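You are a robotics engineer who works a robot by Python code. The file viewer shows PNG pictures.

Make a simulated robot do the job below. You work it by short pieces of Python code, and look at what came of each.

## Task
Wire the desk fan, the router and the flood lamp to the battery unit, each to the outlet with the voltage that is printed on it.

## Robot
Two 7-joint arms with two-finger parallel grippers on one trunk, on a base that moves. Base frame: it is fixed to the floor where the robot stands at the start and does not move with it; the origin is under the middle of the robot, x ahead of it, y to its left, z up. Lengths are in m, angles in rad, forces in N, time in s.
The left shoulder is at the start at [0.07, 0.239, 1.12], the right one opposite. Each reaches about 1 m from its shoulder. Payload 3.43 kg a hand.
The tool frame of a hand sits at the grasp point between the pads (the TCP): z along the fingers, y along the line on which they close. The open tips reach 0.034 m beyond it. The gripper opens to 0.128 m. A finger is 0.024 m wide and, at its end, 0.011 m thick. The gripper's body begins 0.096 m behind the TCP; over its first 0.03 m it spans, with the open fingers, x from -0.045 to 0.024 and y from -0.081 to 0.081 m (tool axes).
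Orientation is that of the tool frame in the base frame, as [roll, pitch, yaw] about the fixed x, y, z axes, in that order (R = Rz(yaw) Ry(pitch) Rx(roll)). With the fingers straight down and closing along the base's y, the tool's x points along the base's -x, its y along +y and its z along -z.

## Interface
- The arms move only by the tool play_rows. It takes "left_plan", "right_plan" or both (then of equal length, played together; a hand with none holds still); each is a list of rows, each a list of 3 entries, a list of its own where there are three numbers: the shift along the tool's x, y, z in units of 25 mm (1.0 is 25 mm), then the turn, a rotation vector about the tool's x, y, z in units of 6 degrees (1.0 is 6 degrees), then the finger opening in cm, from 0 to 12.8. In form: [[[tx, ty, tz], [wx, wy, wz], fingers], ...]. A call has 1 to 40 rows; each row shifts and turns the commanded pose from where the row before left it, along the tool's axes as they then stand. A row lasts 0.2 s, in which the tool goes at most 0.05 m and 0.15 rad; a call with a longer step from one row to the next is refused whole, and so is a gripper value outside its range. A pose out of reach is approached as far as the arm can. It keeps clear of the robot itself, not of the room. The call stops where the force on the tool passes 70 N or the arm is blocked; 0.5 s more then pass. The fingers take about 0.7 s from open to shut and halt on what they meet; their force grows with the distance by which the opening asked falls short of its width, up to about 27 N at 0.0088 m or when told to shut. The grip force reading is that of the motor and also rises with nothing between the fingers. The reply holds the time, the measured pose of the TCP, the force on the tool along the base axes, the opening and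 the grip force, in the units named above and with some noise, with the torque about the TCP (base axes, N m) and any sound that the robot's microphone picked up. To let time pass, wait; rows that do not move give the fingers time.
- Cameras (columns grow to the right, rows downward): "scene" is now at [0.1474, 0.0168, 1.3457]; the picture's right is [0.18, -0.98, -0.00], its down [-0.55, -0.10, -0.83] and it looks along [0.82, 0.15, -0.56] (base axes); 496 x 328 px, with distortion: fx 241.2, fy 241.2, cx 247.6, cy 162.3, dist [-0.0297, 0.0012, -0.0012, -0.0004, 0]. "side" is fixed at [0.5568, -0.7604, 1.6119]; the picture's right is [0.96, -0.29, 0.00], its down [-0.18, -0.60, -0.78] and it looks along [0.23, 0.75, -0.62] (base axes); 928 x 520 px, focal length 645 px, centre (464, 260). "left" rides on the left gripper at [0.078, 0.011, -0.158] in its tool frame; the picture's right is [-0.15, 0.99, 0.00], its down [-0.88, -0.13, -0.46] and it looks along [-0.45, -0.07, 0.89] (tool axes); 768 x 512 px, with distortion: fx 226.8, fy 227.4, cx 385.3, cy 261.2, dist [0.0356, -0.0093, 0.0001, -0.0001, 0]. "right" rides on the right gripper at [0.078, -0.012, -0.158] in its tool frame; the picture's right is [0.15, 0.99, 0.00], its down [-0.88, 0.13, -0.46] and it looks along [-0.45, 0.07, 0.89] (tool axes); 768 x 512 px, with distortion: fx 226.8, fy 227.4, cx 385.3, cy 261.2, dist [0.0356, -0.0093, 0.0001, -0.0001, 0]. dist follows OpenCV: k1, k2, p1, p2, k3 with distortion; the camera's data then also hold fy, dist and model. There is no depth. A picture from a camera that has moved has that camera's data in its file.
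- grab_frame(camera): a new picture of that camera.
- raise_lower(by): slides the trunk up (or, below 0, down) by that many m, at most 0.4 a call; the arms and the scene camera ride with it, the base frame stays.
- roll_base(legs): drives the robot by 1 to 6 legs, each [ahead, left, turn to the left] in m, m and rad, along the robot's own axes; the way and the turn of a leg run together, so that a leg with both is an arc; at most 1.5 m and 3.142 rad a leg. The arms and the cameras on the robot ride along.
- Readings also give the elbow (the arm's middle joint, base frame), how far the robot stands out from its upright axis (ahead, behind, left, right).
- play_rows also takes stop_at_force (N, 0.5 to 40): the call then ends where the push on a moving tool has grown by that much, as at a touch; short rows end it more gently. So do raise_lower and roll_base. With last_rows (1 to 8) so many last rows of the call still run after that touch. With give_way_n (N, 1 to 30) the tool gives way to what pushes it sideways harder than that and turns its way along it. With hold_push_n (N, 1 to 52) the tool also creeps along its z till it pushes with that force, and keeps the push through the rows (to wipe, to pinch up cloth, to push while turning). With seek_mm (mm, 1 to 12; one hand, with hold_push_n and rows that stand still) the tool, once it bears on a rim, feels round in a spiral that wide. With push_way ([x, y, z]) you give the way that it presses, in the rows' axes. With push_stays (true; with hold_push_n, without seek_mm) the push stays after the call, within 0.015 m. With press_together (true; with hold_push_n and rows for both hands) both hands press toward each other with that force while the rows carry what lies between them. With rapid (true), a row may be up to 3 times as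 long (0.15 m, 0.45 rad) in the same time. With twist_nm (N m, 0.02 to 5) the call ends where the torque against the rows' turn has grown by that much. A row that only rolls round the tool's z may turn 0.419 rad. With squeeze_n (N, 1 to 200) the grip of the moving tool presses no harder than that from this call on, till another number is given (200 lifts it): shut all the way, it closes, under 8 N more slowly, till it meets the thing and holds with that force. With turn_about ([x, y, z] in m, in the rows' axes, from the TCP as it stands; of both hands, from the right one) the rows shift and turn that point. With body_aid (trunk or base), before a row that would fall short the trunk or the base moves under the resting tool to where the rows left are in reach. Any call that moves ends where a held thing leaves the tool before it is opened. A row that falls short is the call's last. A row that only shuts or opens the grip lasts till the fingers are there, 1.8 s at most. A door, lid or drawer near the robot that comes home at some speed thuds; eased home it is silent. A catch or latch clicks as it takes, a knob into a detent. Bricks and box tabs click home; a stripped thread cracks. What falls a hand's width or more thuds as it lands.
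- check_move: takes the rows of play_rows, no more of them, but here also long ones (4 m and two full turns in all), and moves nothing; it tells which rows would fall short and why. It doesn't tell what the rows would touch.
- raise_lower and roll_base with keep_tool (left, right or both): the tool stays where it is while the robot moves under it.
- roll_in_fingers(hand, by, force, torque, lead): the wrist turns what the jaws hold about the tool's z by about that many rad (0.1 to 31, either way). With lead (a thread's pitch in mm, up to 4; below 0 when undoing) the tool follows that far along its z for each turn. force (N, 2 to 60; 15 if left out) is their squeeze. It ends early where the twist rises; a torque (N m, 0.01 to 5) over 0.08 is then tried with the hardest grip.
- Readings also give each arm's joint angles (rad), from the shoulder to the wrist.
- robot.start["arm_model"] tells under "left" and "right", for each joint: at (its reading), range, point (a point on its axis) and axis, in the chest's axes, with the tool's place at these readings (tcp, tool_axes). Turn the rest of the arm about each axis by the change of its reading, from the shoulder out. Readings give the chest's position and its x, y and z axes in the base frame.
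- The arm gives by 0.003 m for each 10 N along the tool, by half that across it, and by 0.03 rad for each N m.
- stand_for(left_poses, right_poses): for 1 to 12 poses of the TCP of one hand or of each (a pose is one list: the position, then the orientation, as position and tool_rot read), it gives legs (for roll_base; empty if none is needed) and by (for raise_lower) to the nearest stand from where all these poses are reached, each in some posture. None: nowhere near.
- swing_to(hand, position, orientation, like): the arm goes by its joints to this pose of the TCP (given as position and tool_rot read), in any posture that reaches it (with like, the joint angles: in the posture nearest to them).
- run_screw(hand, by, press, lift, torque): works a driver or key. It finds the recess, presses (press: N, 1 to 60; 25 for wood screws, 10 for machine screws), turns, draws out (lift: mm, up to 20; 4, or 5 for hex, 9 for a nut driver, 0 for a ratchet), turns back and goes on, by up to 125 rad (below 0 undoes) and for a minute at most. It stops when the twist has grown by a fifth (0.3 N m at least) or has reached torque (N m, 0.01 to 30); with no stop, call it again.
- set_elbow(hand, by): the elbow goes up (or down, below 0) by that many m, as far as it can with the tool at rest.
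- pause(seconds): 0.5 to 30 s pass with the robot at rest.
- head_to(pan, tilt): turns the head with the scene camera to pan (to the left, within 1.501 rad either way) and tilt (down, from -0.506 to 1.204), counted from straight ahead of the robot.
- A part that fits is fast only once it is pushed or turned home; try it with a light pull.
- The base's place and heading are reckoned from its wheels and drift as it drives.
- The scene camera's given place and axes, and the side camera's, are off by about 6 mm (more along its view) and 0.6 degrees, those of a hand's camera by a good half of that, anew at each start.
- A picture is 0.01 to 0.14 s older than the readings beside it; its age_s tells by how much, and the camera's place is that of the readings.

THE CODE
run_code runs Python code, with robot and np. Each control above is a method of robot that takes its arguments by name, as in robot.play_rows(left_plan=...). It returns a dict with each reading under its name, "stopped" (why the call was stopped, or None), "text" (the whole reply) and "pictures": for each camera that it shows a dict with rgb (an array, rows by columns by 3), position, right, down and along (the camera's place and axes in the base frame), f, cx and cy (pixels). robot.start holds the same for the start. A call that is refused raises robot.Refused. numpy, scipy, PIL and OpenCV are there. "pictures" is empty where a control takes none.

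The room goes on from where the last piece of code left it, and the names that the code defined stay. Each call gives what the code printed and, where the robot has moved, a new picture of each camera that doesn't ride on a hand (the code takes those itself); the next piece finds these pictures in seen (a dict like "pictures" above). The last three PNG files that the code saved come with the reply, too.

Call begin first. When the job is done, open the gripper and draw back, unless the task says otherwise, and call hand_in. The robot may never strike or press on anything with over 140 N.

Request:
begin()

```text
The code runs in /workdir/runs/start0.
time_s: 0.0
left_position: [0.6246, 0.2009, 1.171]
left_tool_rot: [-3.141, -0.001, -3.141]
left_ft_force: [1.0, 0.7, 0.0]
left_ft_torque: [-0.05, -0.02, 0.03]
left_opening: 0.1281
left_grasp_force: 0.1
left_joint angles: [1.939, 0.548, -1.372, 1.435, 1.85, -1.988, 0.977]
left_elbow: [0.4256, 0.4347, 1.2658]
right_position: [0.4006, -0.1897, 1.2645]
right_tool_rot: [3.142, -0.002, -3.14]
right_ft_force: [0.1, 0.1, -0.6]
right_ft_torque: [0.0, -0.01, 0.01]
right_opening: 0.1282
right_grasp_force: 0.0
right_joint angles: [2.206, 0.668, -1.246, 1.899, -0.796, 2.009, -1.644]
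right_elbow: [0.3538, -0.4788, 1.3378]
trunk travel left (down, up): [-0.6, 0.34]
robot x, y, heading: [-0.0006, 0.0041, -0.005]
stands out: [0.682, 0.299, 0.516, 0.559]
chest position: [0.0038, -0.0003, 1.1193]
chest axes: [[1.0, 0.0, -0.004], [0.0, 1.0, 0.0001], [0.004, -0.0001, 1.0]]
head pan, tilt: [0.182, 0.59]
at 0 s; pictures: scene, side
```

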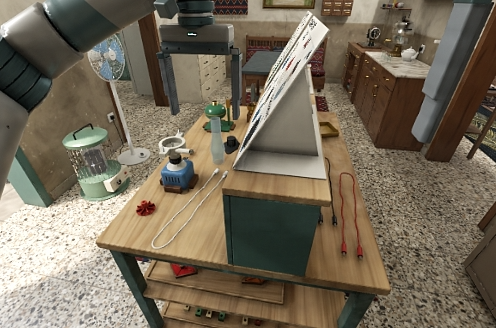

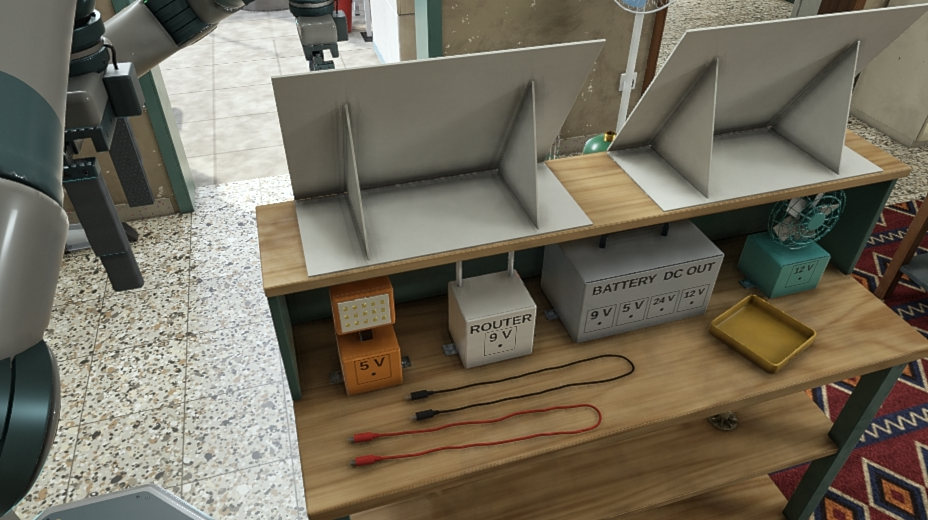

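```python
import cv2, json
from PIL import Image
print(robot.start.keys())
print({k:(v if k!='rgb' else v.shape) for k,v in robot.start['pictures']['side'].items()})
print({k:(v if k!='rgb' else v.shape) for k,v in robot.start['pictures']['scene'].items()})
print(robot.start['arm_model'])
def save(img,name,scale=1,crop=None):
    if crop: img=img[crop[1]:crop[3],crop[0]:crop[2]]
    if scale!=1: img=cv2.resize(np.ascontiguousarray(img),None,fx=scale,fy=scale,interpolation=cv2.INTER_CUBIC)
    Image.fromarray(np.ascontiguousarray(img)).save(name)
r=robot.grab_frame(camera='left'); print(r.keys()); print(r['text'])
L0=r['pictures']['left']
R0=robot.grab_frame(camera='right')['pictures']['right']
print({k:(v if k!='rgb' else v.shape) for k,v in R0.items()})
save(L0['rgb'],'l.png',1.5);save(R0['rgb'],'r.png',1.5)
save(robot.start['pictures']['side']['rgb'],'s.png',2.5,(300,170,900,490))
```

```text
dict_keys(['stopped', 'text', 'time_s', 'left_position', 'left_tool_rot', 'left_ft_force', 'left_ft_torque', 'left_opening', 'left_grasp_force', 'left_joint angles', 'left_elbow', 'right_position', 'right_tool_rot', 'right_ft_force', 'right_ft_torque', 'right_opening', 'right_grasp_force', 'right_joint angles', 'right_elbow', 'trunk travel left (down, up)', 'robot x, y, heading', 'stands out', 'chest position', 'chest axes', 'head pan, tilt', 'pictures', 'arm_model'])
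{'position': array([ 0.5568, -0.7604,  1.6119]), 'right': array([ 0.9567, -0.291 ,  0.    ]), 'down': array([-0.1814, -0.5965, -0.7819]), 'along': array([ 0.2275,  0.748 , -0.6235]), 'f': 645.3, 'cx': 464.0, 'cy': 260.0, 'age_s': 0.031, 'rgb': (520, 928, 3)}
{'position': array([0.1474, 0.0168, 1.3457]), 'right': array([ 1.808e-01, -9.835e-01, -8.000e-04]), 'down': array([-0.5504, -0.1005, -0.8288]), 'along': array([ 0.8151,  0.1503, -0.5595]), 'f': 241.2, 'cx': 247.6, 'cy': 162.3, 'fy': 241.2, 'dist': array([-0.0297,  0.0012, -0.0012, -0.0004,  0.    ]), 'model': 'radial', 'age_s': 0.019, 'rgb': (328, 496, 3)}
{'left': {'at': [1.93889, 0.54873, -1.37131, 1.43484, 1.85005, -1.98863, 0.97738], 'range': [[-1.15192, 2.96706], [-0.40143, 2.56563], [-2.56563, 2.56563], [0.03491, 2.51327], [-2.86234, 2.86234], [-2.00713, 2.00713], [-3.00197, 3.00197]], 'point': [[0.0655, 0.1634, 0.0006], [0.0655, 0.2395, 0.0006], [0.1677, 0.3066, 0.0405], [0.4192, 0.4357, 0.1456], [0.4979, 0.3747, 0.198], [0.6142, 0.2012, 0.2917], [0.6146, 0.2012, 0.2367]], 'axis': [[0.0, -1.0, 0.0001], [-0.3636, 0.0001, 0.9316], [-0.7948, -0.5216, -0.3101], [0.4527, -0.1692, -0.8755], [-0.5082, 0.7578, -0.4092], [-0.8291, -0.5591, -0.0058], [-0.007, 0.0, 1.0]], 'slides': [False, False, False, False, False, False, False], 'tcp': [0.6158, 0.2012, 0.0557], 'tool_axes': [[-1.0, 0.0, -0.007], [0.0, 1.0, 0.0], [0.007, 0.0, -1.0]]}, 'right': {'at': [2.20645, 0.66916, -1.24599, 1.89822, -0.79604, 2.00818, -1.64462], 'range': [[-1.15192, 2.96706], [-0.40143, 2.56563], [-2.56563, 2.56563], [0.03491, 2.51327], [-2.86234, 2.86234], [-2.00713, 2.00713], [-3.00197, 3.00197]], 'point': [[0.0655, -0.1632, 0.0006], [0.0655, -0.2393, 0.0006], [0.1464, -0.3191, 0.0608], [0.3443, -0.4808, 0.221], [0.3736, -0.3949, 0.2876], [0.3882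, -0.1881, 0.3846], [0.3886, -0.1881, 0.3296]], 'axis': [[0.0, -1.0, 0.0001], [0.5969, -0.0001, -0.8023], [0.6293, -0.6203, 0.4682], [-0.7245, -0.2502, 0.6422], [0.0639, 0.9034, 0.4241], [-0.9972, 0.0739, -0.007], [0.007, 0.0001, -1.0]], 'slides': [False, False, False, False, False, False, False], 'tcp': [0.3899, -0.1881, 0.1486], 'tool_axes': [[-1.0, 0.0001, -0.007], [0.0001, 1.0, 0.0001], [0.007, 0.0001, -1.0]]}}
dict_keys(['stopped', 'text', 'taken', 'pictures'])
taken
{'position': array([ 0.3214, -0.1994,  1.4223]), 'right': array([-0.1471,  0.9891,  0.0015]), 'down': array([0.8811, 0.1303, 0.4546]), 'along': array([ 0.4494,  0.0682, -0.8907]), 'f': 226.8, 'cx': 385.3, 'cy': 261.2, 'fy': 227.4, 'dist': array([ 0.0356, -0.0093,  0.0001, -0.0001,  0.    ]), 'model': 'radial', 'age_s': 0.037, 'rgb': (512, 768, 3)}
at 0 s; pictures: l.png, r.png, s.png
```

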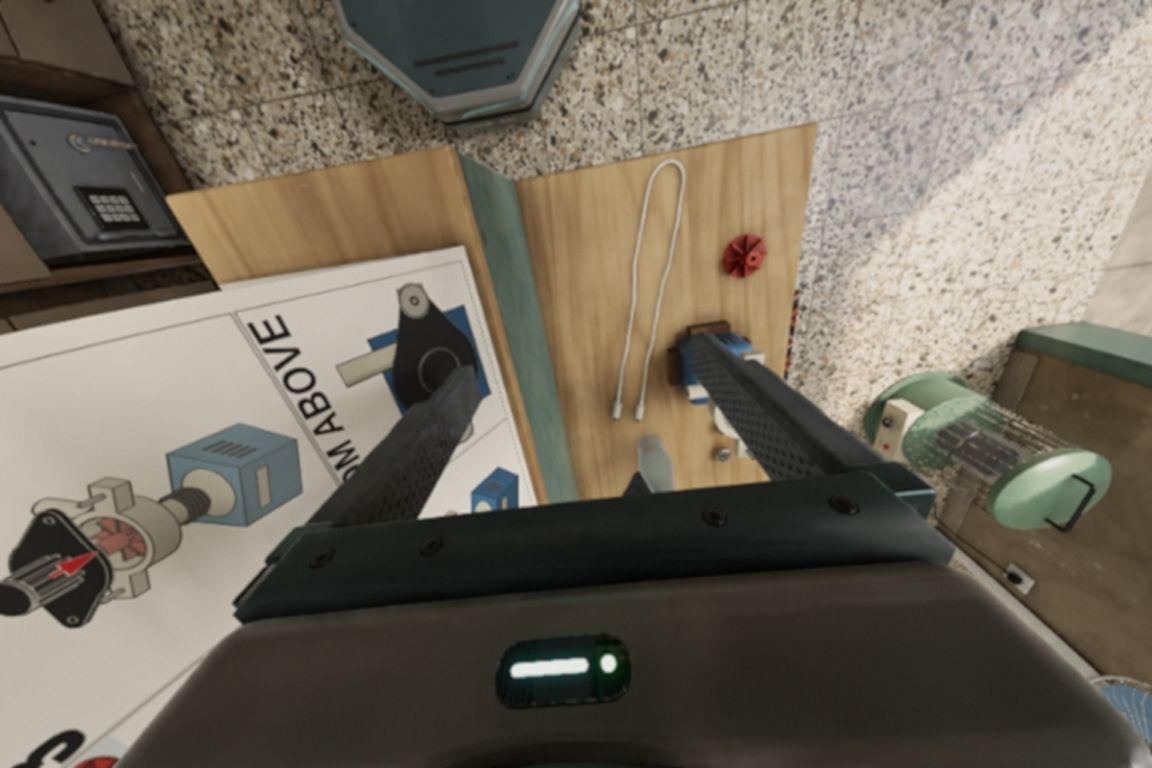

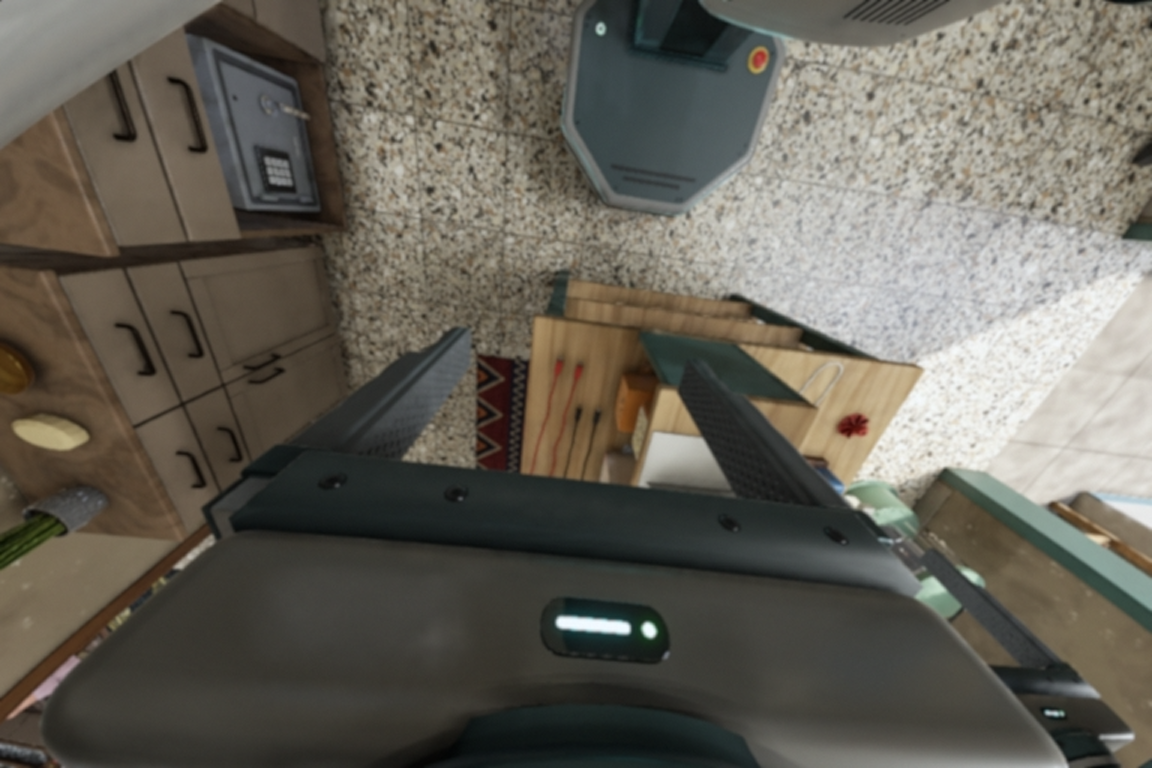

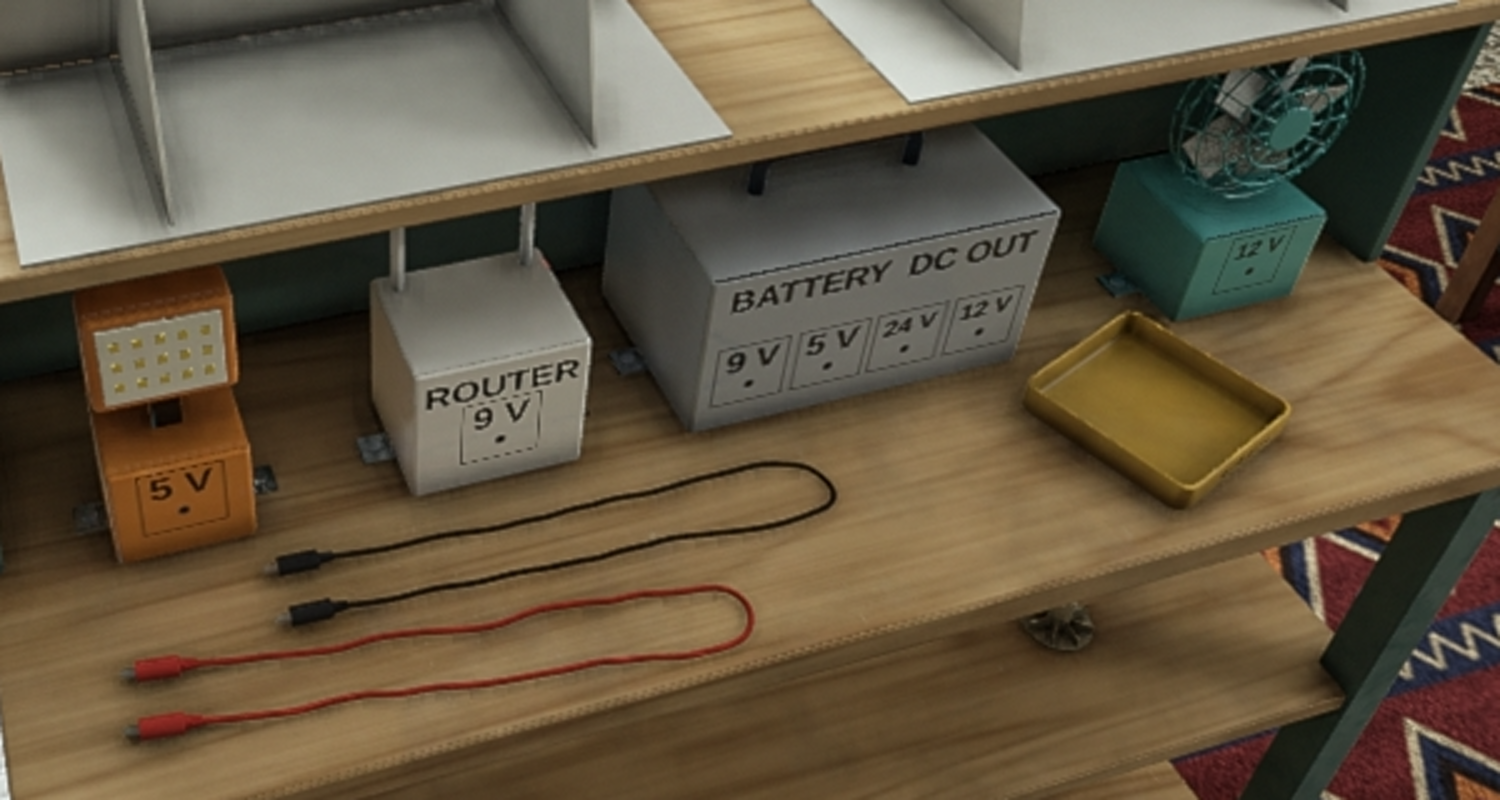

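```python
from scipy.spatial.transform import Rotation as Rot
def Kd(c):
    K=np.array([[c['f'],0,c['cx']],[0,c.get('fy',c['f']),c['cy']],[0,0,1]],float)
    d=np.array(c.get('dist',np.zeros(5)),float)
    return K,d
def camR(c):
    M=np.stack([c['right'],c['down'],c['along']],1); U,_,Vt=np.linalg.svd(M); return U@Vt
def ray(c,uv):
    K,d=Kd(c)
    p=cv2.undistortPointsIter(np.array([[uv]],float),K,d,None,None,(cv2.TERM_CRITERIA_COUNT|cv2.TERM_CRITERIA_EPS,50,1e-9))[0,0]
    v=camR(c)@np.array([p[0],p[1],1]); return np.array(c['position']),v/np.linalg.norm(v)
def proj(c,P):
    K,d=Kd(c); P=np.atleast_2d(np.array(P,float))
    q=(P-c['position'])@camR(c)
    uv,_=cv2.projectPoints(q,np.zeros(3),np.zeros(3),K,d); return uv[:,0]
def onplane(c,uv,z,ax=2):
    o,v=ray(c,uv); return o+v*(z-o[ax])/v[ax]
def tri(*obs):
    A=np.zeros((3,3));b=np.zeros(3);rs=[]
    for c,uv in obs:
        o,v=ray(c,uv);M=np.eye(3)-np.outer(v,v);A+=M;b+=M@o;rs.append((o,M))
    P=np.linalg.solve(A,b); return P,[float(np.linalg.norm(M@(P-o))) for o,M in rs]
np.set_printoptions(precision=4,suppress=True,linewidth=160)
S0=robot.start['pictures']['side'];C0=robot.start['pictures']['scene']
print(tri((S0,(364,438)),(C0,(344,248)),(R0,(578/1.5,372/1.5))))
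print(tri((S0,(366,460)),(C0,(359.5,251)),(R0,(559/1.5,368/1.5))))
print('shelf corner',tri((S0,(265,291)),(C0,(331,202))))
print('shelf corner back',tri((S0,(257,207)),(C0,(222,189)),(L0,(452/1.5,147/1.5))))
print('white plug',tri((C0,(216,172)),(L0,(640/1.5,411/1.5))))
print('white plug',tri((C0,(226,174)),(L0,(618/1.5,409/1.5))))
print('tbl corner left',tri((C0,(96,241)),(L0,(817/1.5,124/1.5)),(R0,(922/1.5,368/1.5))))
print('tbl corner right',tri((C0,(391,290)),(R0,(534/1.5,317/1.5))))
save(C0['rgb'],'c.png',3)
save(L0['rgb'],'l.png',5,(370,90,540,340))
```

```text
(array([ 0.5847, -0.1596,  0.8082]), [0.0009717332682202501, 0.0038527987375284417, 0.003253790016167436])
(array([ 0.5811, -0.1979,  0.809 ]), [0.0006285813581055213, 0.003772779083279561, 0.00360334502905506])
shelf corner (array([ 0.4897, -0.0716,  1.046 ]), [0.003165699414272892, 0.0031656994142727716])
shelf corner back (array([0.4925, 0.1338, 1.0447]), [0.004694461650245937, 0.0049299867940271625, 0.002730855289667203])
white plug (array([0.8819, 0.2805, 0.7793]), [0.0008785507081945232, 0.0008785507081945072])
white plug (array([0.8711, 0.2385, 0.7822]), [0.002811121560279463, 0.0028111215602795244])
tbl corner left (array([0.4935, 0.5215, 0.7834]), [0.003637982775368404, 0.0037988976410888425, 0.0026160248197688715])
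tbl corner right (array([ 0.4946, -0.2573,  0.7911]), [0.0030549310621665747, 0.003054931062166595])
at 0 s; pictures: c.png, l.png
```

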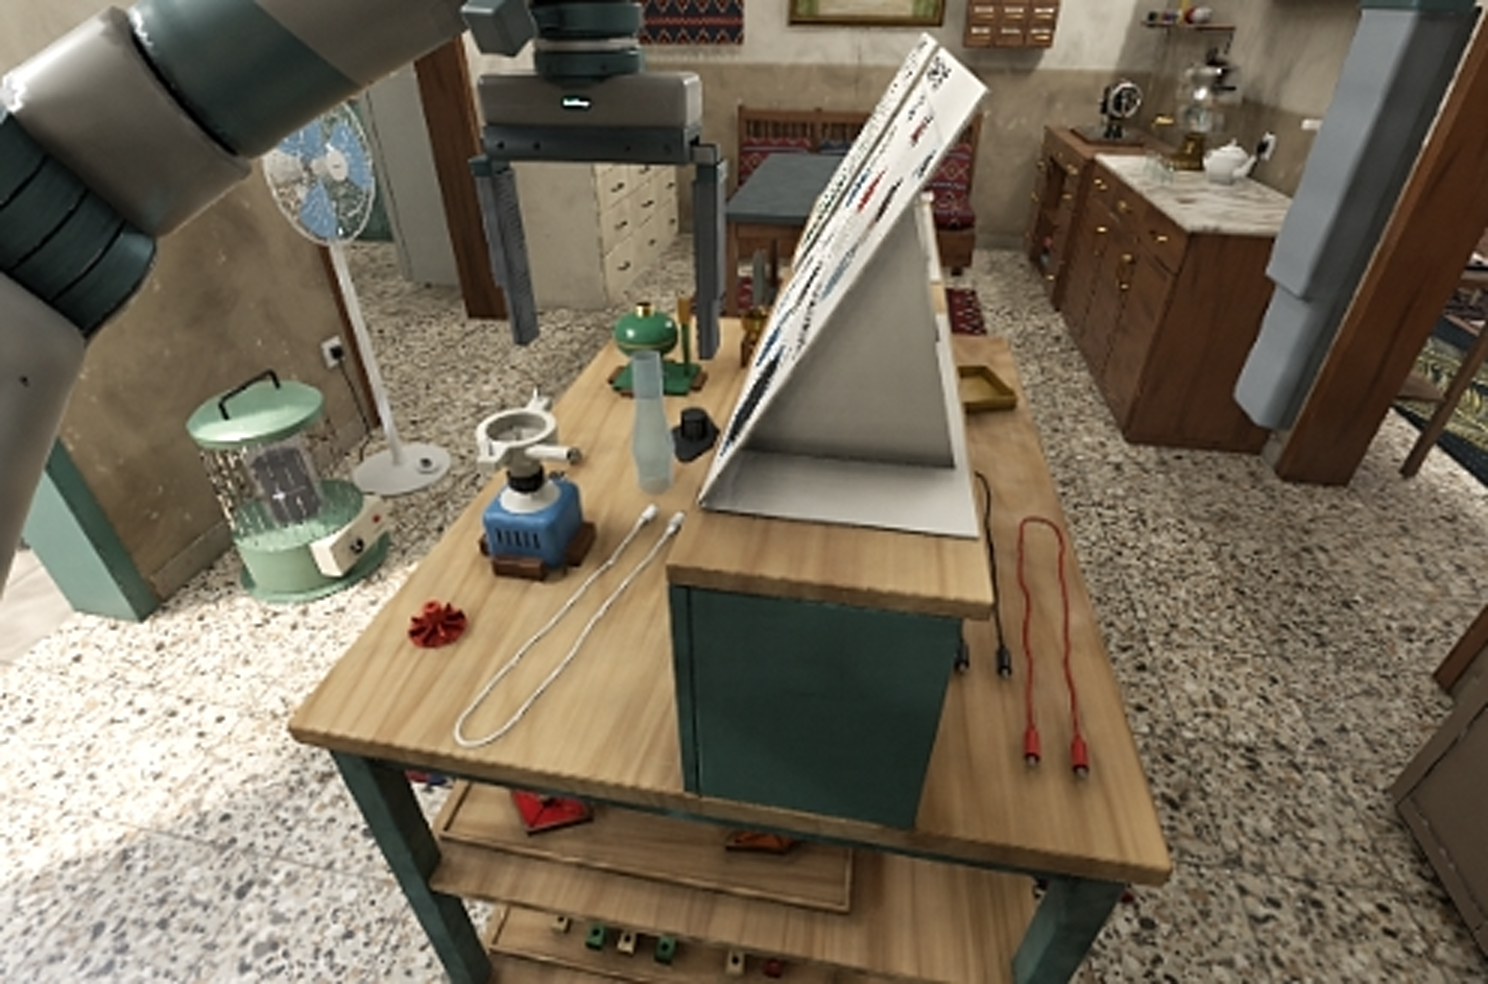

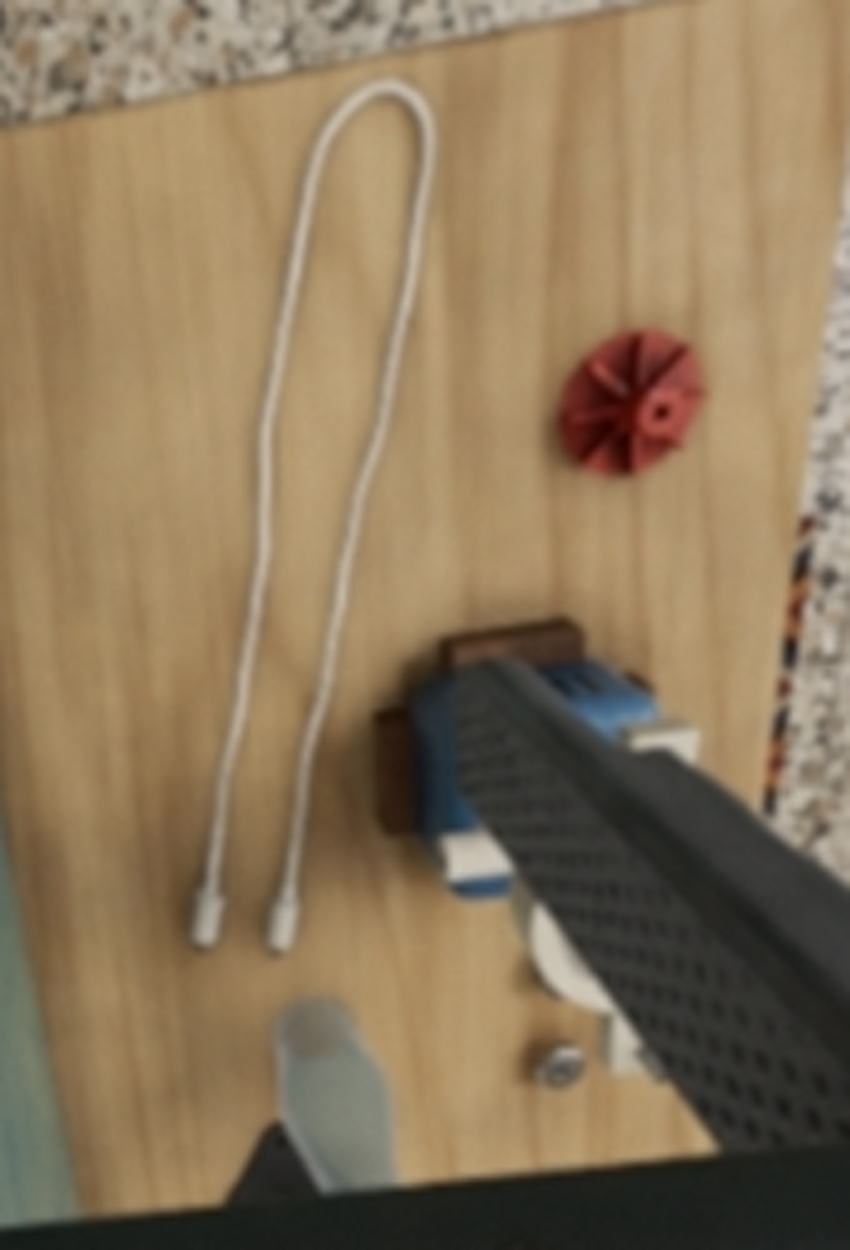

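```python
def sp(u,v): return (300+u/2.5,170+v/2.5)
ZT=0.797
for n,uv in dict(lampL=(120,561),lampR=(257,535),routL=(419,495),routR=(580,458),batL=(694,431),batR=(1012,361),fanL=(1177,319),fanR=(1290,296),
                 tray1=(1185,506),tray2=(1027,405),tray3=(1285,425),bk1=(270,568),bk2=(282,619),bkloop=(835,492),rd1=(125,675),rd2=(128,733),rdloop=(752,620),
                 edge1=(400,775),edge2=(1499,465),endpanel=(1378,262)).items():
    print(n,onplane(S0,sp(*uv),ZT))
for n,uv,y in [('lamp',(184,510),-0.04),('rout',(501,439),-0.04),('b9',(749,384),-0.04),('b5',(827,366),-0.04),('b24',(904,349),-0.04),('b12',(979,332),-0.04),('fan',(1249,271),-0.04)]:
    print(n,onplane(S0,sp(*uv),y,1))
print(onplane(S0,(910,171),1.045), onplane(S0,(265,291),1.045),onplane(S0,(257,207),1.045))
ims=[]
for pan,tilt in [(-0.7,0.6),(-1.45,0.6),(0.9,0.6)]:
    r=robot.head_to(pan=pan,tilt=tilt)
    c=robot.grab_frame(camera='scene')['pictures']['scene']; ims.append(c)
    save(c['rgb'],f'c{len(ims)}.png',2.5)
look0=ims
```

```text
lampL [ 0.5752 -0.0597  0.797 ]
lampR [ 0.6641 -0.0642  0.797 ]
routL [ 0.7755 -0.0619  0.797 ]
routR [ 0.8911 -0.0619  0.797 ]
batL [ 0.9768 -0.0612  0.797 ]
batR [ 1.2297 -0.064   0.797 ]
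fanL [ 1.3751 -0.0601  0.797 ]
fanR [ 1.4752 -0.063   0.797 ]
tray1 [ 1.26   -0.2194  0.797 ]
tray2 [ 1.214  -0.1066  0.797 ]
tray3 [ 1.3757 -0.1764  0.797 ]
bk1 [ 0.6661 -0.0933  0.797 ]
bk2 [ 0.6642 -0.1346  0.797 ]
bkloop [ 1.0434 -0.1406  0.797 ]
rd1 [ 0.5644 -0.1474  0.797 ]
rd2 [ 0.5598 -0.1878  0.797 ]
rdloop [ 0.9427 -0.2201  0.797 ]
edge1 [ 0.7031 -0.2601  0.797 ]
edge2 [ 1.4891 -0.2506  0.797 ]
endpanel [ 1.5699 -0.0493  0.797 ]
lamp [ 0.6216 -0.04    0.8091]
rout [ 0.841 -0.04   0.809]
b9 [ 1.0278 -0.04    0.8084]
b5 [ 1.0895 -0.04    0.8089]
b24 [ 1.152  -0.04    0.8086]
b12 [ 1.2143 -0.04    0.8088]
fan [ 1.4515 -0.04    0.8094]
[ 1.5614 -0.0687  1.045 ] [ 0.4914 -0.0665  1.045 ] [0.4914 0.1421 1.045 ]
at 6 s; pictures: scene, side, c1.png, c2.png, c3.png
```

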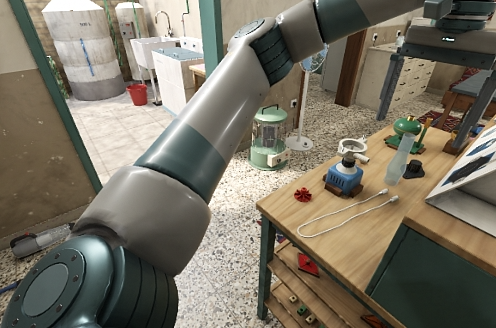

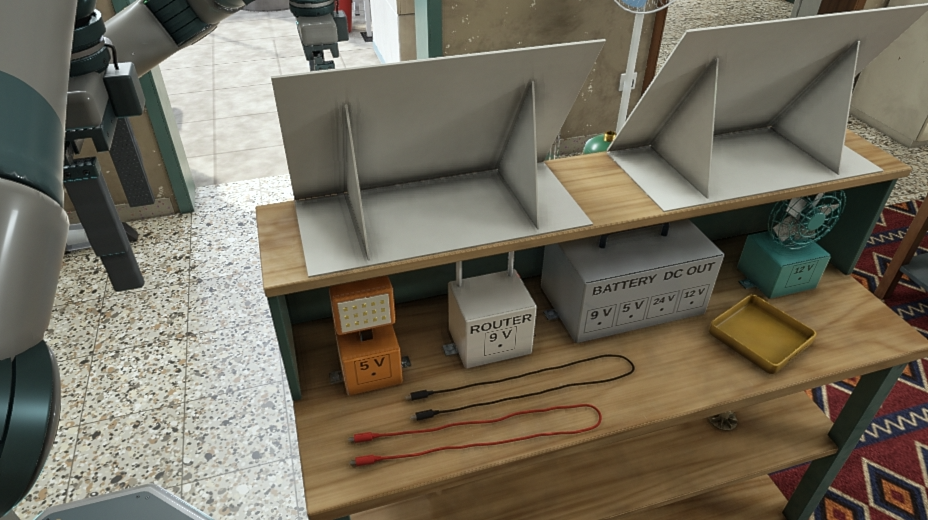

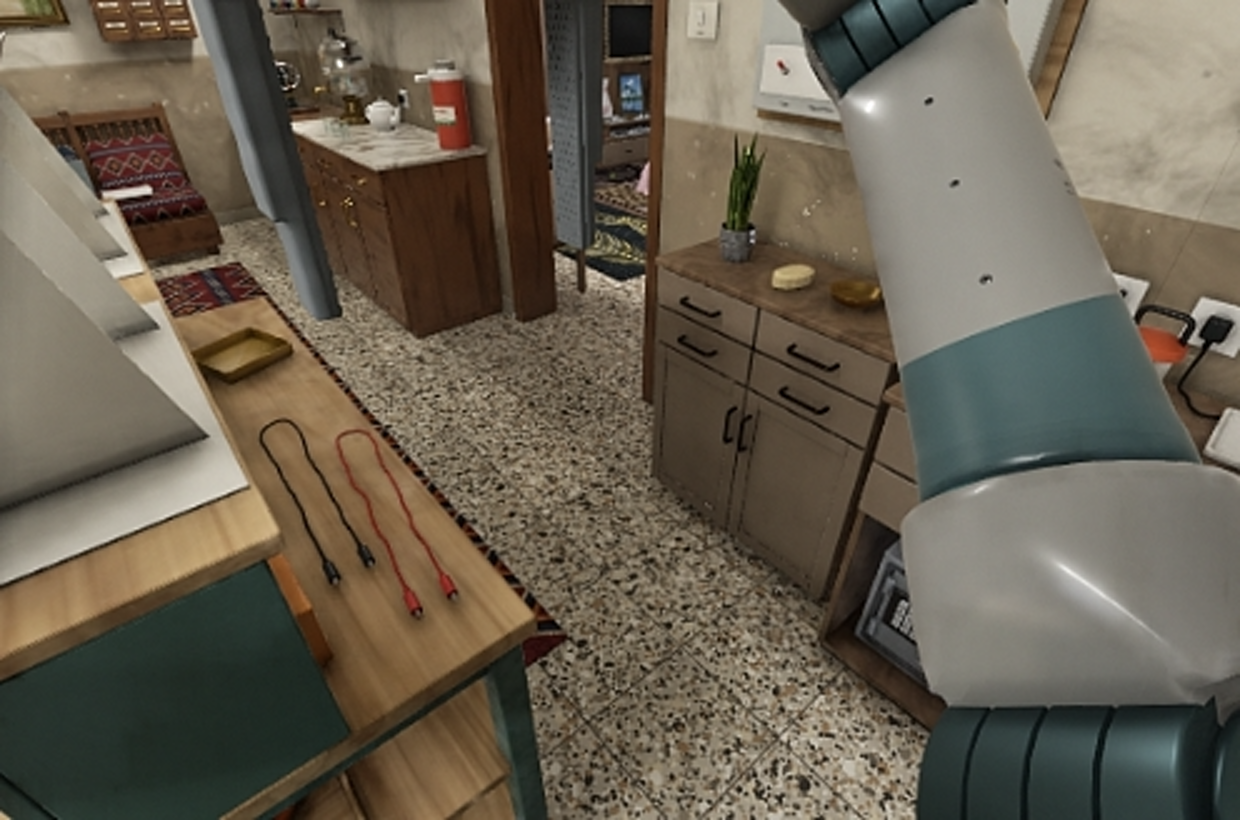

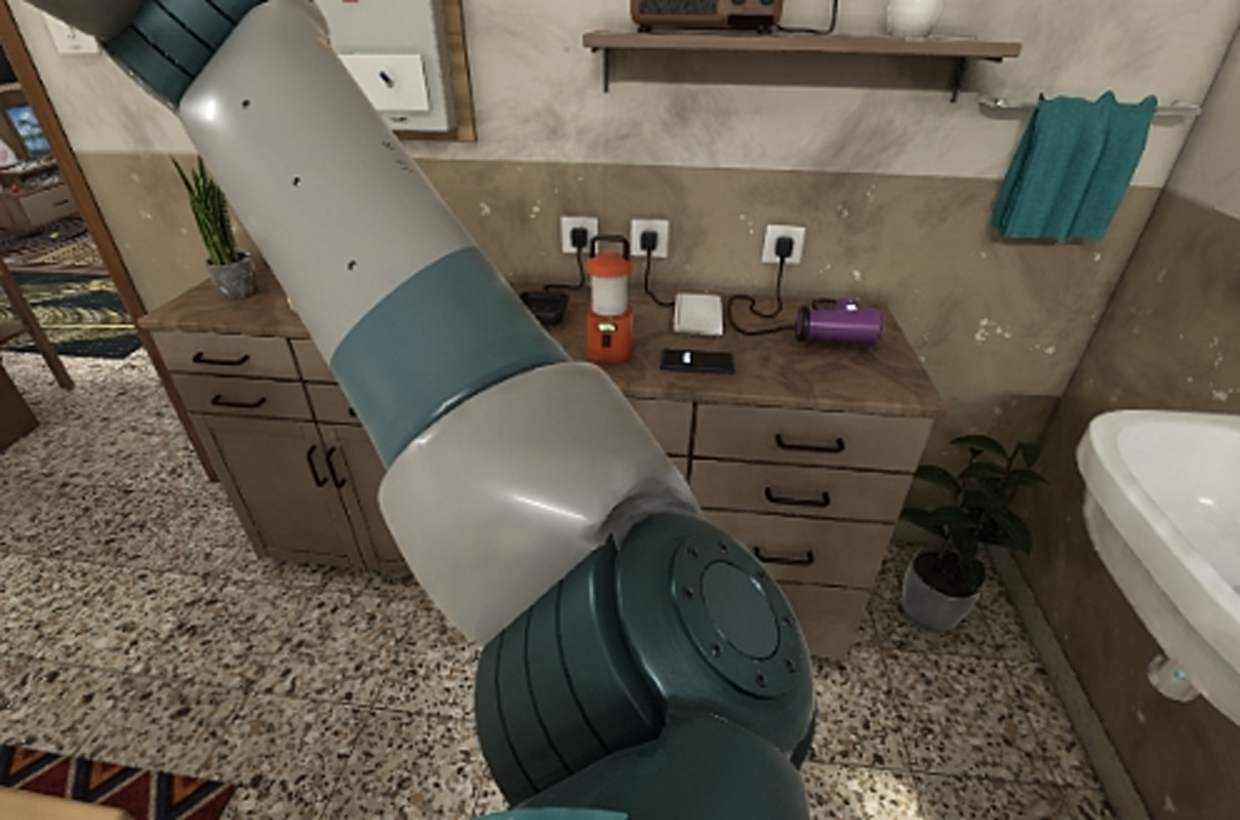

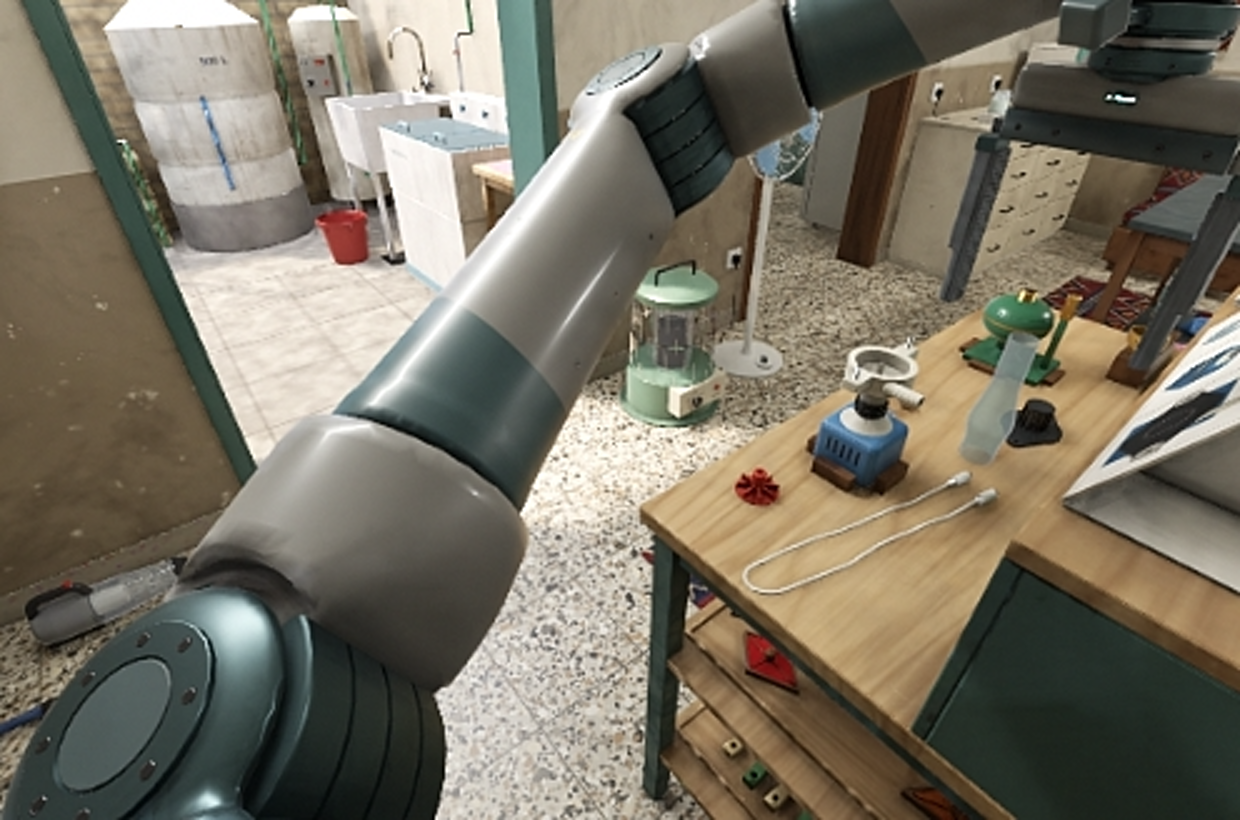

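```python
c=look0[0]
for uv in [(655,478),(822,598),(822,640),(418,337),(503,313),(520,322),(556,314),(650,402),(568,636)]:
    print(uv,onplane(c,np.array(uv)/2.5,0))
c=look0[1]
for uv in [(262,557),(845,658),(930,630),(1120,810),(215,482)]:
    print(uv,onplane(c,np.array(uv)/2.5,0))
for uv in [(137,323),(945,413),(880,305)]:
    print(uv,onplane(c,np.array(uv)/2.5,0.85))
print('base',[onplane(R0,np.array(uv)/1.5,0.25) for uv in [(610,205),(688,210),(563,125),(760,150),(785,50),(575,15)]])
r=robot.head_to(pan=0.2,tilt=0.7)
print(r['text'])
```

```text
(655, 478) [ 1.2157 -1.141   0.    ]
(822, 598) [ 0.5653 -1.1532  0.    ]
(822, 640) [ 0.4893 -1.043   0.    ]
(418, 337) [ 2.6692 -0.965   0.    ]
(503, 313) [ 2.6338 -1.4084  0.    ]
(520, 322) [ 2.4922 -1.4199  0.    ]
(556, 314) [ 2.4516 -1.608   0.    ]
(650, 402) [ 1.5618 -1.4358  0.    ]
(568, 636) [ 0.9141 -0.5594  0.    ]
(262, 557) [ 1.2335 -1.1415  0.    ]
(845, 658) [-0.3898 -1.0195  0.    ]
(930, 630) [-0.6249 -1.1263  0.    ]
(1120, 810) [-0.8916 -0.7233  0.    ]
(215, 482) [ 1.5889 -1.4243  0.    ]
(137, 323) [ 1.0676 -0.968   0.85  ]
(945, 413) [-0.3192 -0.8527  0.85  ]
(880, 305) [-0.3117 -1.2214  0.85  ]
base [array([ 0.2779, -0.1068,  0.25  ]), array([0.2574, 0.1283, 0.25  ]), array([ 0.112 , -0.2699,  0.25  ]), array([0.0887, 0.283 , 0.25  ]), array([-0.1139,  0.2634,  0.25  ]), array([-0.1001, -0.2674,  0.25  ])]
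time_s: 7.1
left_position: [0.625, 0.2006, 1.1711]
left_tool_rot: [-3.141, -0.001, -3.141]
left_ft_force: [0.5, -0.1, 0.0]
left_ft_torque: [0.02, 0.03, 0.0]
left_opening: 0.1281
left_grasp_force: 0.1
left_joint angles: [1.939, 0.548, -1.372, 1.433, 1.85, -1.99, 0.976]
left_elbow: [0.4266, 0.4345, 1.2622]
right_position: [0.401, -0.19, 1.2648]
right_tool_rot: [3.142, -0.002, -3.14]
right_ft_force: [0.4, -0.5, 0.8]
right_ft_torque: [0.04, -0.02, -0.01]
right_opening: 0.1282
right_grasp_force: 0.1
right_joint angles: [2.206, 0.668, -1.246, 1.895, -0.796, 2.009, -1.646]
right_elbow: [0.3538, -0.4788, 1.3378]
trunk travel left (down, up): [-0.6, 0.34]
robot x, y, heading: [-0.0006, 0.0041, -0.005]
stands out: [0.682, 0.299, 0.516, 0.559]
chest position: [0.0038, -0.0003, 1.1193]
chest axes: [[1.0, 0.0, -0.004], [0.0, 1.0, 0.0001], [0.004, -0.0001, 1.0]]
head pan, tilt: [0.202, 0.698]
at 7 s; pictures: scene, side
```

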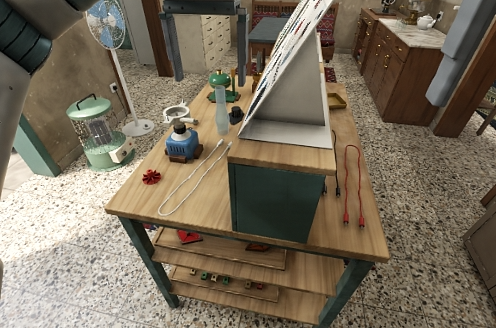

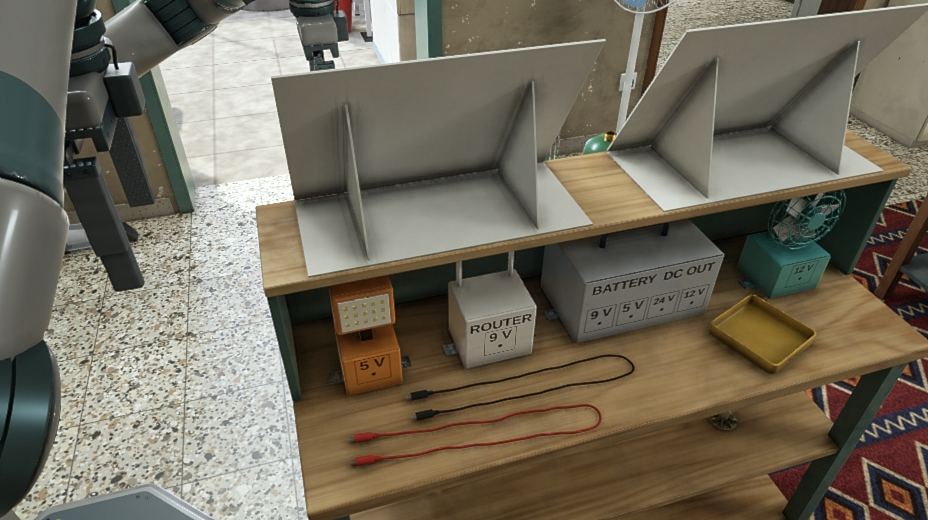

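```python
from scipy.spatial.transform import Slerp
ST={}
def upd(r):
    for k,v in r.items():
        if k not in('pictures',): ST[k]=v
    return r
upd(r)
def pose(h): return np.array(ST[h+'_position'],float),Rot.from_euler('xyz',ST[h+'_tool_rot']).as_matrix()
FING={'left':12.8,'right':12.8}
def Rhand(yaw,tilt,lean=0):
    # yaw: direction (deg) the fingers tilt toward; camera on the lower/rear side
    R0=np.diag([-1.,1,-1])
    return Rot.from_euler('z',yaw,degrees=True).as_matrix()@Rot.from_euler('x',lean,degrees=True).as_matrix()@Rot.from_euler('y',-tilt,degrees=True).as_matrix()@R0
def mkrows(p,R,wps,f,v=0.03,w=0.1,n=None):
    rows=[]
    for (p1,R1) in wps:
        p1=np.array(p1,float)
        rv=Rot.from_matrix(R.T@R1).as_rotvec()
        N=n or max(1,int(np.ceil(max(np.linalg.norm(p1-p)/v,np.linalg.norm(rv)/w))))
        dp=(p1-p)/N; dR=Rot.from_rotvec(rv/N).as_matrix()
        for i in range(N):
            rows.append([list(map(float,R.T@dp/0.025)),list(map(float,np.degrees(rv/N)/6)),float(f)])
            R=R@dR
        p=p1
    return rows
def brief(r,hs=('left','right')):
    s=f"t={r.get('time_s')} stop={r.get('stopped')}"
    for h in hs:
        s+=f"\n {h}: p={np.array(r[h+'_position'])} rot={np.array(r[h+'_tool_rot'])} F={r[h+'_ft_force']} T={r[h+'_ft_torque']} op={r[h+'_opening']} g={r[h+'_grasp_force']} elb={r[h+'_elbow']} q={r[h+'_joint angles']}"
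    known=('time_s','left_','right_','trunk tr','robot x','stands out','chest ','head pan')
    ex=[l for l in r['text'].split('\n') if not l.startswith(known)]
    if ex: s+='\n  ** '+' | '.join(ex)
    print(s)
def play(h,rows,quiet=False,**kw):
    for i in range(0,len(rows),40):
        r=upd(robot.play_rows(**{h+'_plan':rows[i:i+40]},**kw))
        if r['stopped']: break
    if not quiet or r['stopped']: brief(r,(h,))
    return r
def go(h,p1,R1=None,f=None,v=0.03,w=0.1,via=(),quiet=False,**kw):
    p,R=pose(h)
    if R1 is None: R1=R
    if f is not None: FING[h]=f
    rows=mkrows(p,R,list(via)+[(p1,R1)],FING[h],v,w)
    r=play(h,rows,quiet,**kw)
    pe,Re=pose(h); e=np.linalg.norm(pe-np.array(p1)); a=np.degrees(Rot.from_matrix(Re.T@R1).magnitude())
    if e>0.003 or a>1.5: print(f'  !! off by {e*1000:.1f} mm {a:.1f} deg')
    return r
def chk(h,p1,R1,via=()):
    p,R=pose(h)
    rows=mkrows(p,R,list(via)+[(p1,R1)],FING[h],0.1,0.3)
    r=robot.check_move(**{h+'_plan':rows}); print(r['text']); return r
def grip(h,f,n=4,**kw):
    FING[h]=f
    return play(h,[[[0,0,0],[0,0,0],f]]*n,**kw)
def cam(n):
    c=robot.grab_frame(camera=n)['pictures'][n]
    if n in('left','right'): c['tp'],c['tR']=pose(n)
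    return c
print(Rhand(0,30))
chk('left',[0.62,0.29,1.04],Rhand(0,25))
go('left',[0.62,0.29,1.04],Rhand(0,25),via=[([0.6,0.29,1.17],Rhand(0,10))])
L1=cam('left'); save(L1['rgb'],'l.png',2)
```

```text
[[-0.866  0.     0.5  ]
 [ 0.     1.     0.   ]
 [-0.5    0.    -0.866]]
every row is in reach
t=10.2 stop=None
 left: p=[0.62   0.2918 1.0399] rot=[-3.14   0.437 -3.139] F=[0.1, -0.7, 0.7] T=[0.04, -0.01, 0.03] op=0.1281 g=0.1 elb=[0.3312, 0.5702, 1.2052] q=[1.895, 0.953, -1.609, 2.019, 1.454, -1.482, 1.075]
  ** left joints allow a turn about the tool's z of: [4.014, -1.92]
at 10 s; pictures: scene, side, l.png
```

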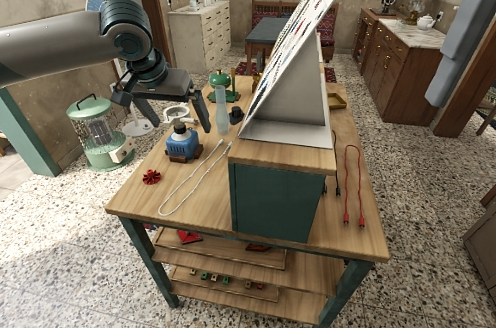

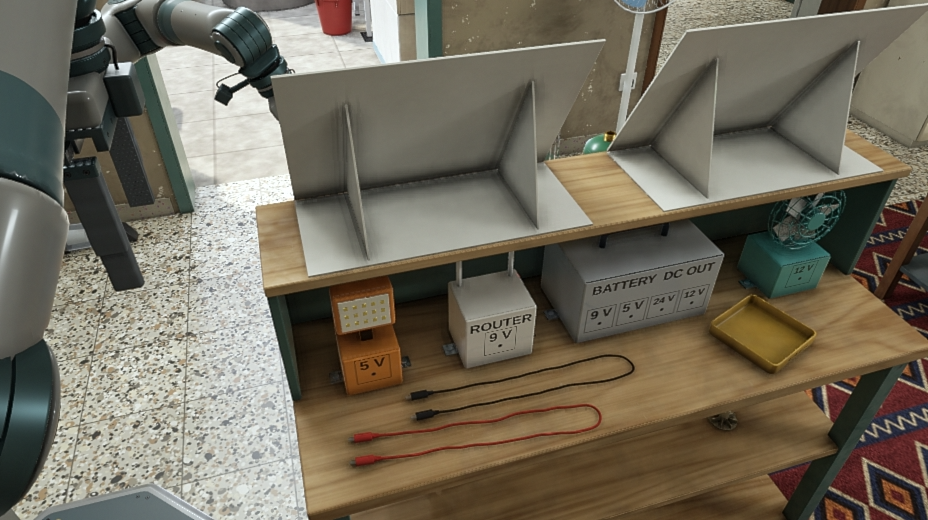

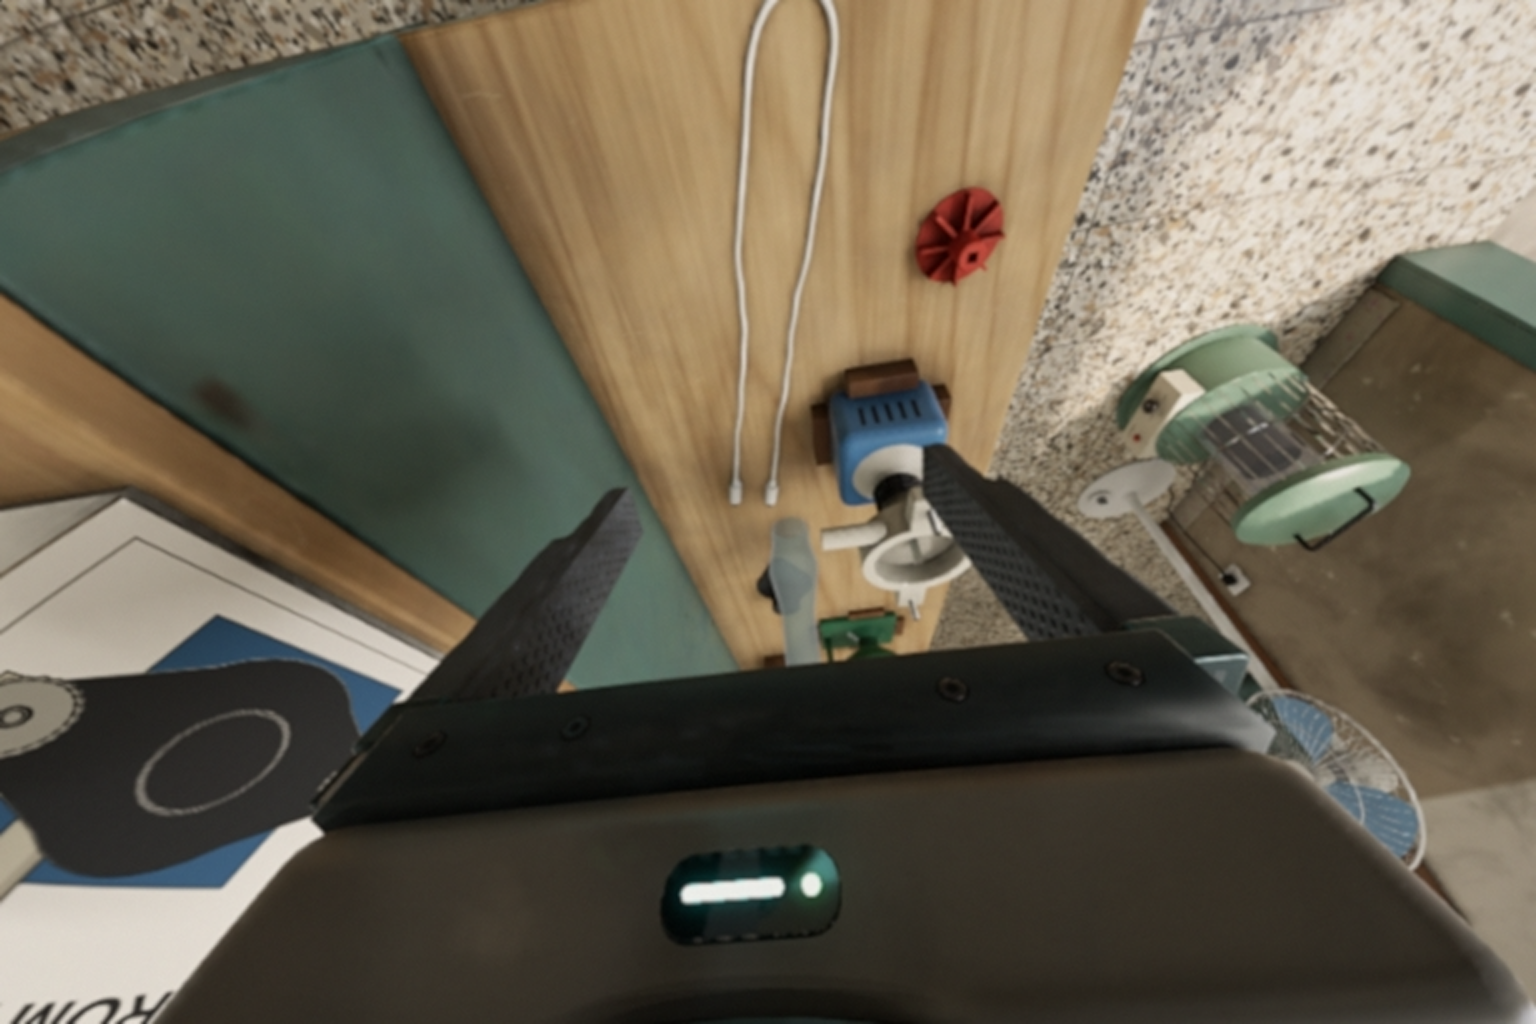

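```python
views=[L1]
for p,R in [([0.58,0.31,0.95],Rhand(0,0)),([0.56,0.33,0.92],Rhand(-25,10)),([0.60,0.30,0.90],Rhand(25,15)),([0.64,0.29,0.88],Rhand(0,25)),([0.66,0.28,0.86],Rhand(0,5)),([0.56,0.30,0.88],Rhand(0,15,-15)),([0.56,0.31,0.95],Rhand(-10,-10))]:
    go('left',p,R,f=6,quiet=True)
    upd(robot.pause(seconds=0.5))
    views.append(cam('left'))
brief(ST|{'pictures':0},('left',))
def mosaic(ims,n=2):
    while len(ims)%n: ims.append(ims[0]*0)
    return np.vstack([np.hstack(ims[i:i+n]) for i in range(0,len(ims),n)])
save(mosaic([v['rgb'] for v in views[1:]],2),'m.png')
save(views[5]['rgb'],'l.png',6,(320,150,480,310))
```

```text
  !! off by 3.7 mm 0.3 deg
t=25.1 stop=None
 left: p=[0.5627 0.3099 0.95  ] rot=[-3.138 -0.173  2.968] F=[0.1, -0.2, 0.5] T=[0.02, -0.01, 0.02] op=0.0594 g=0.0 elb=[0.3639, 0.5489, 1.1746] q=[1.782, 0.874, -1.686, 1.785, 1.826, -1.714, 0.738]
at 25 s; pictures: scene, side, l.png
```

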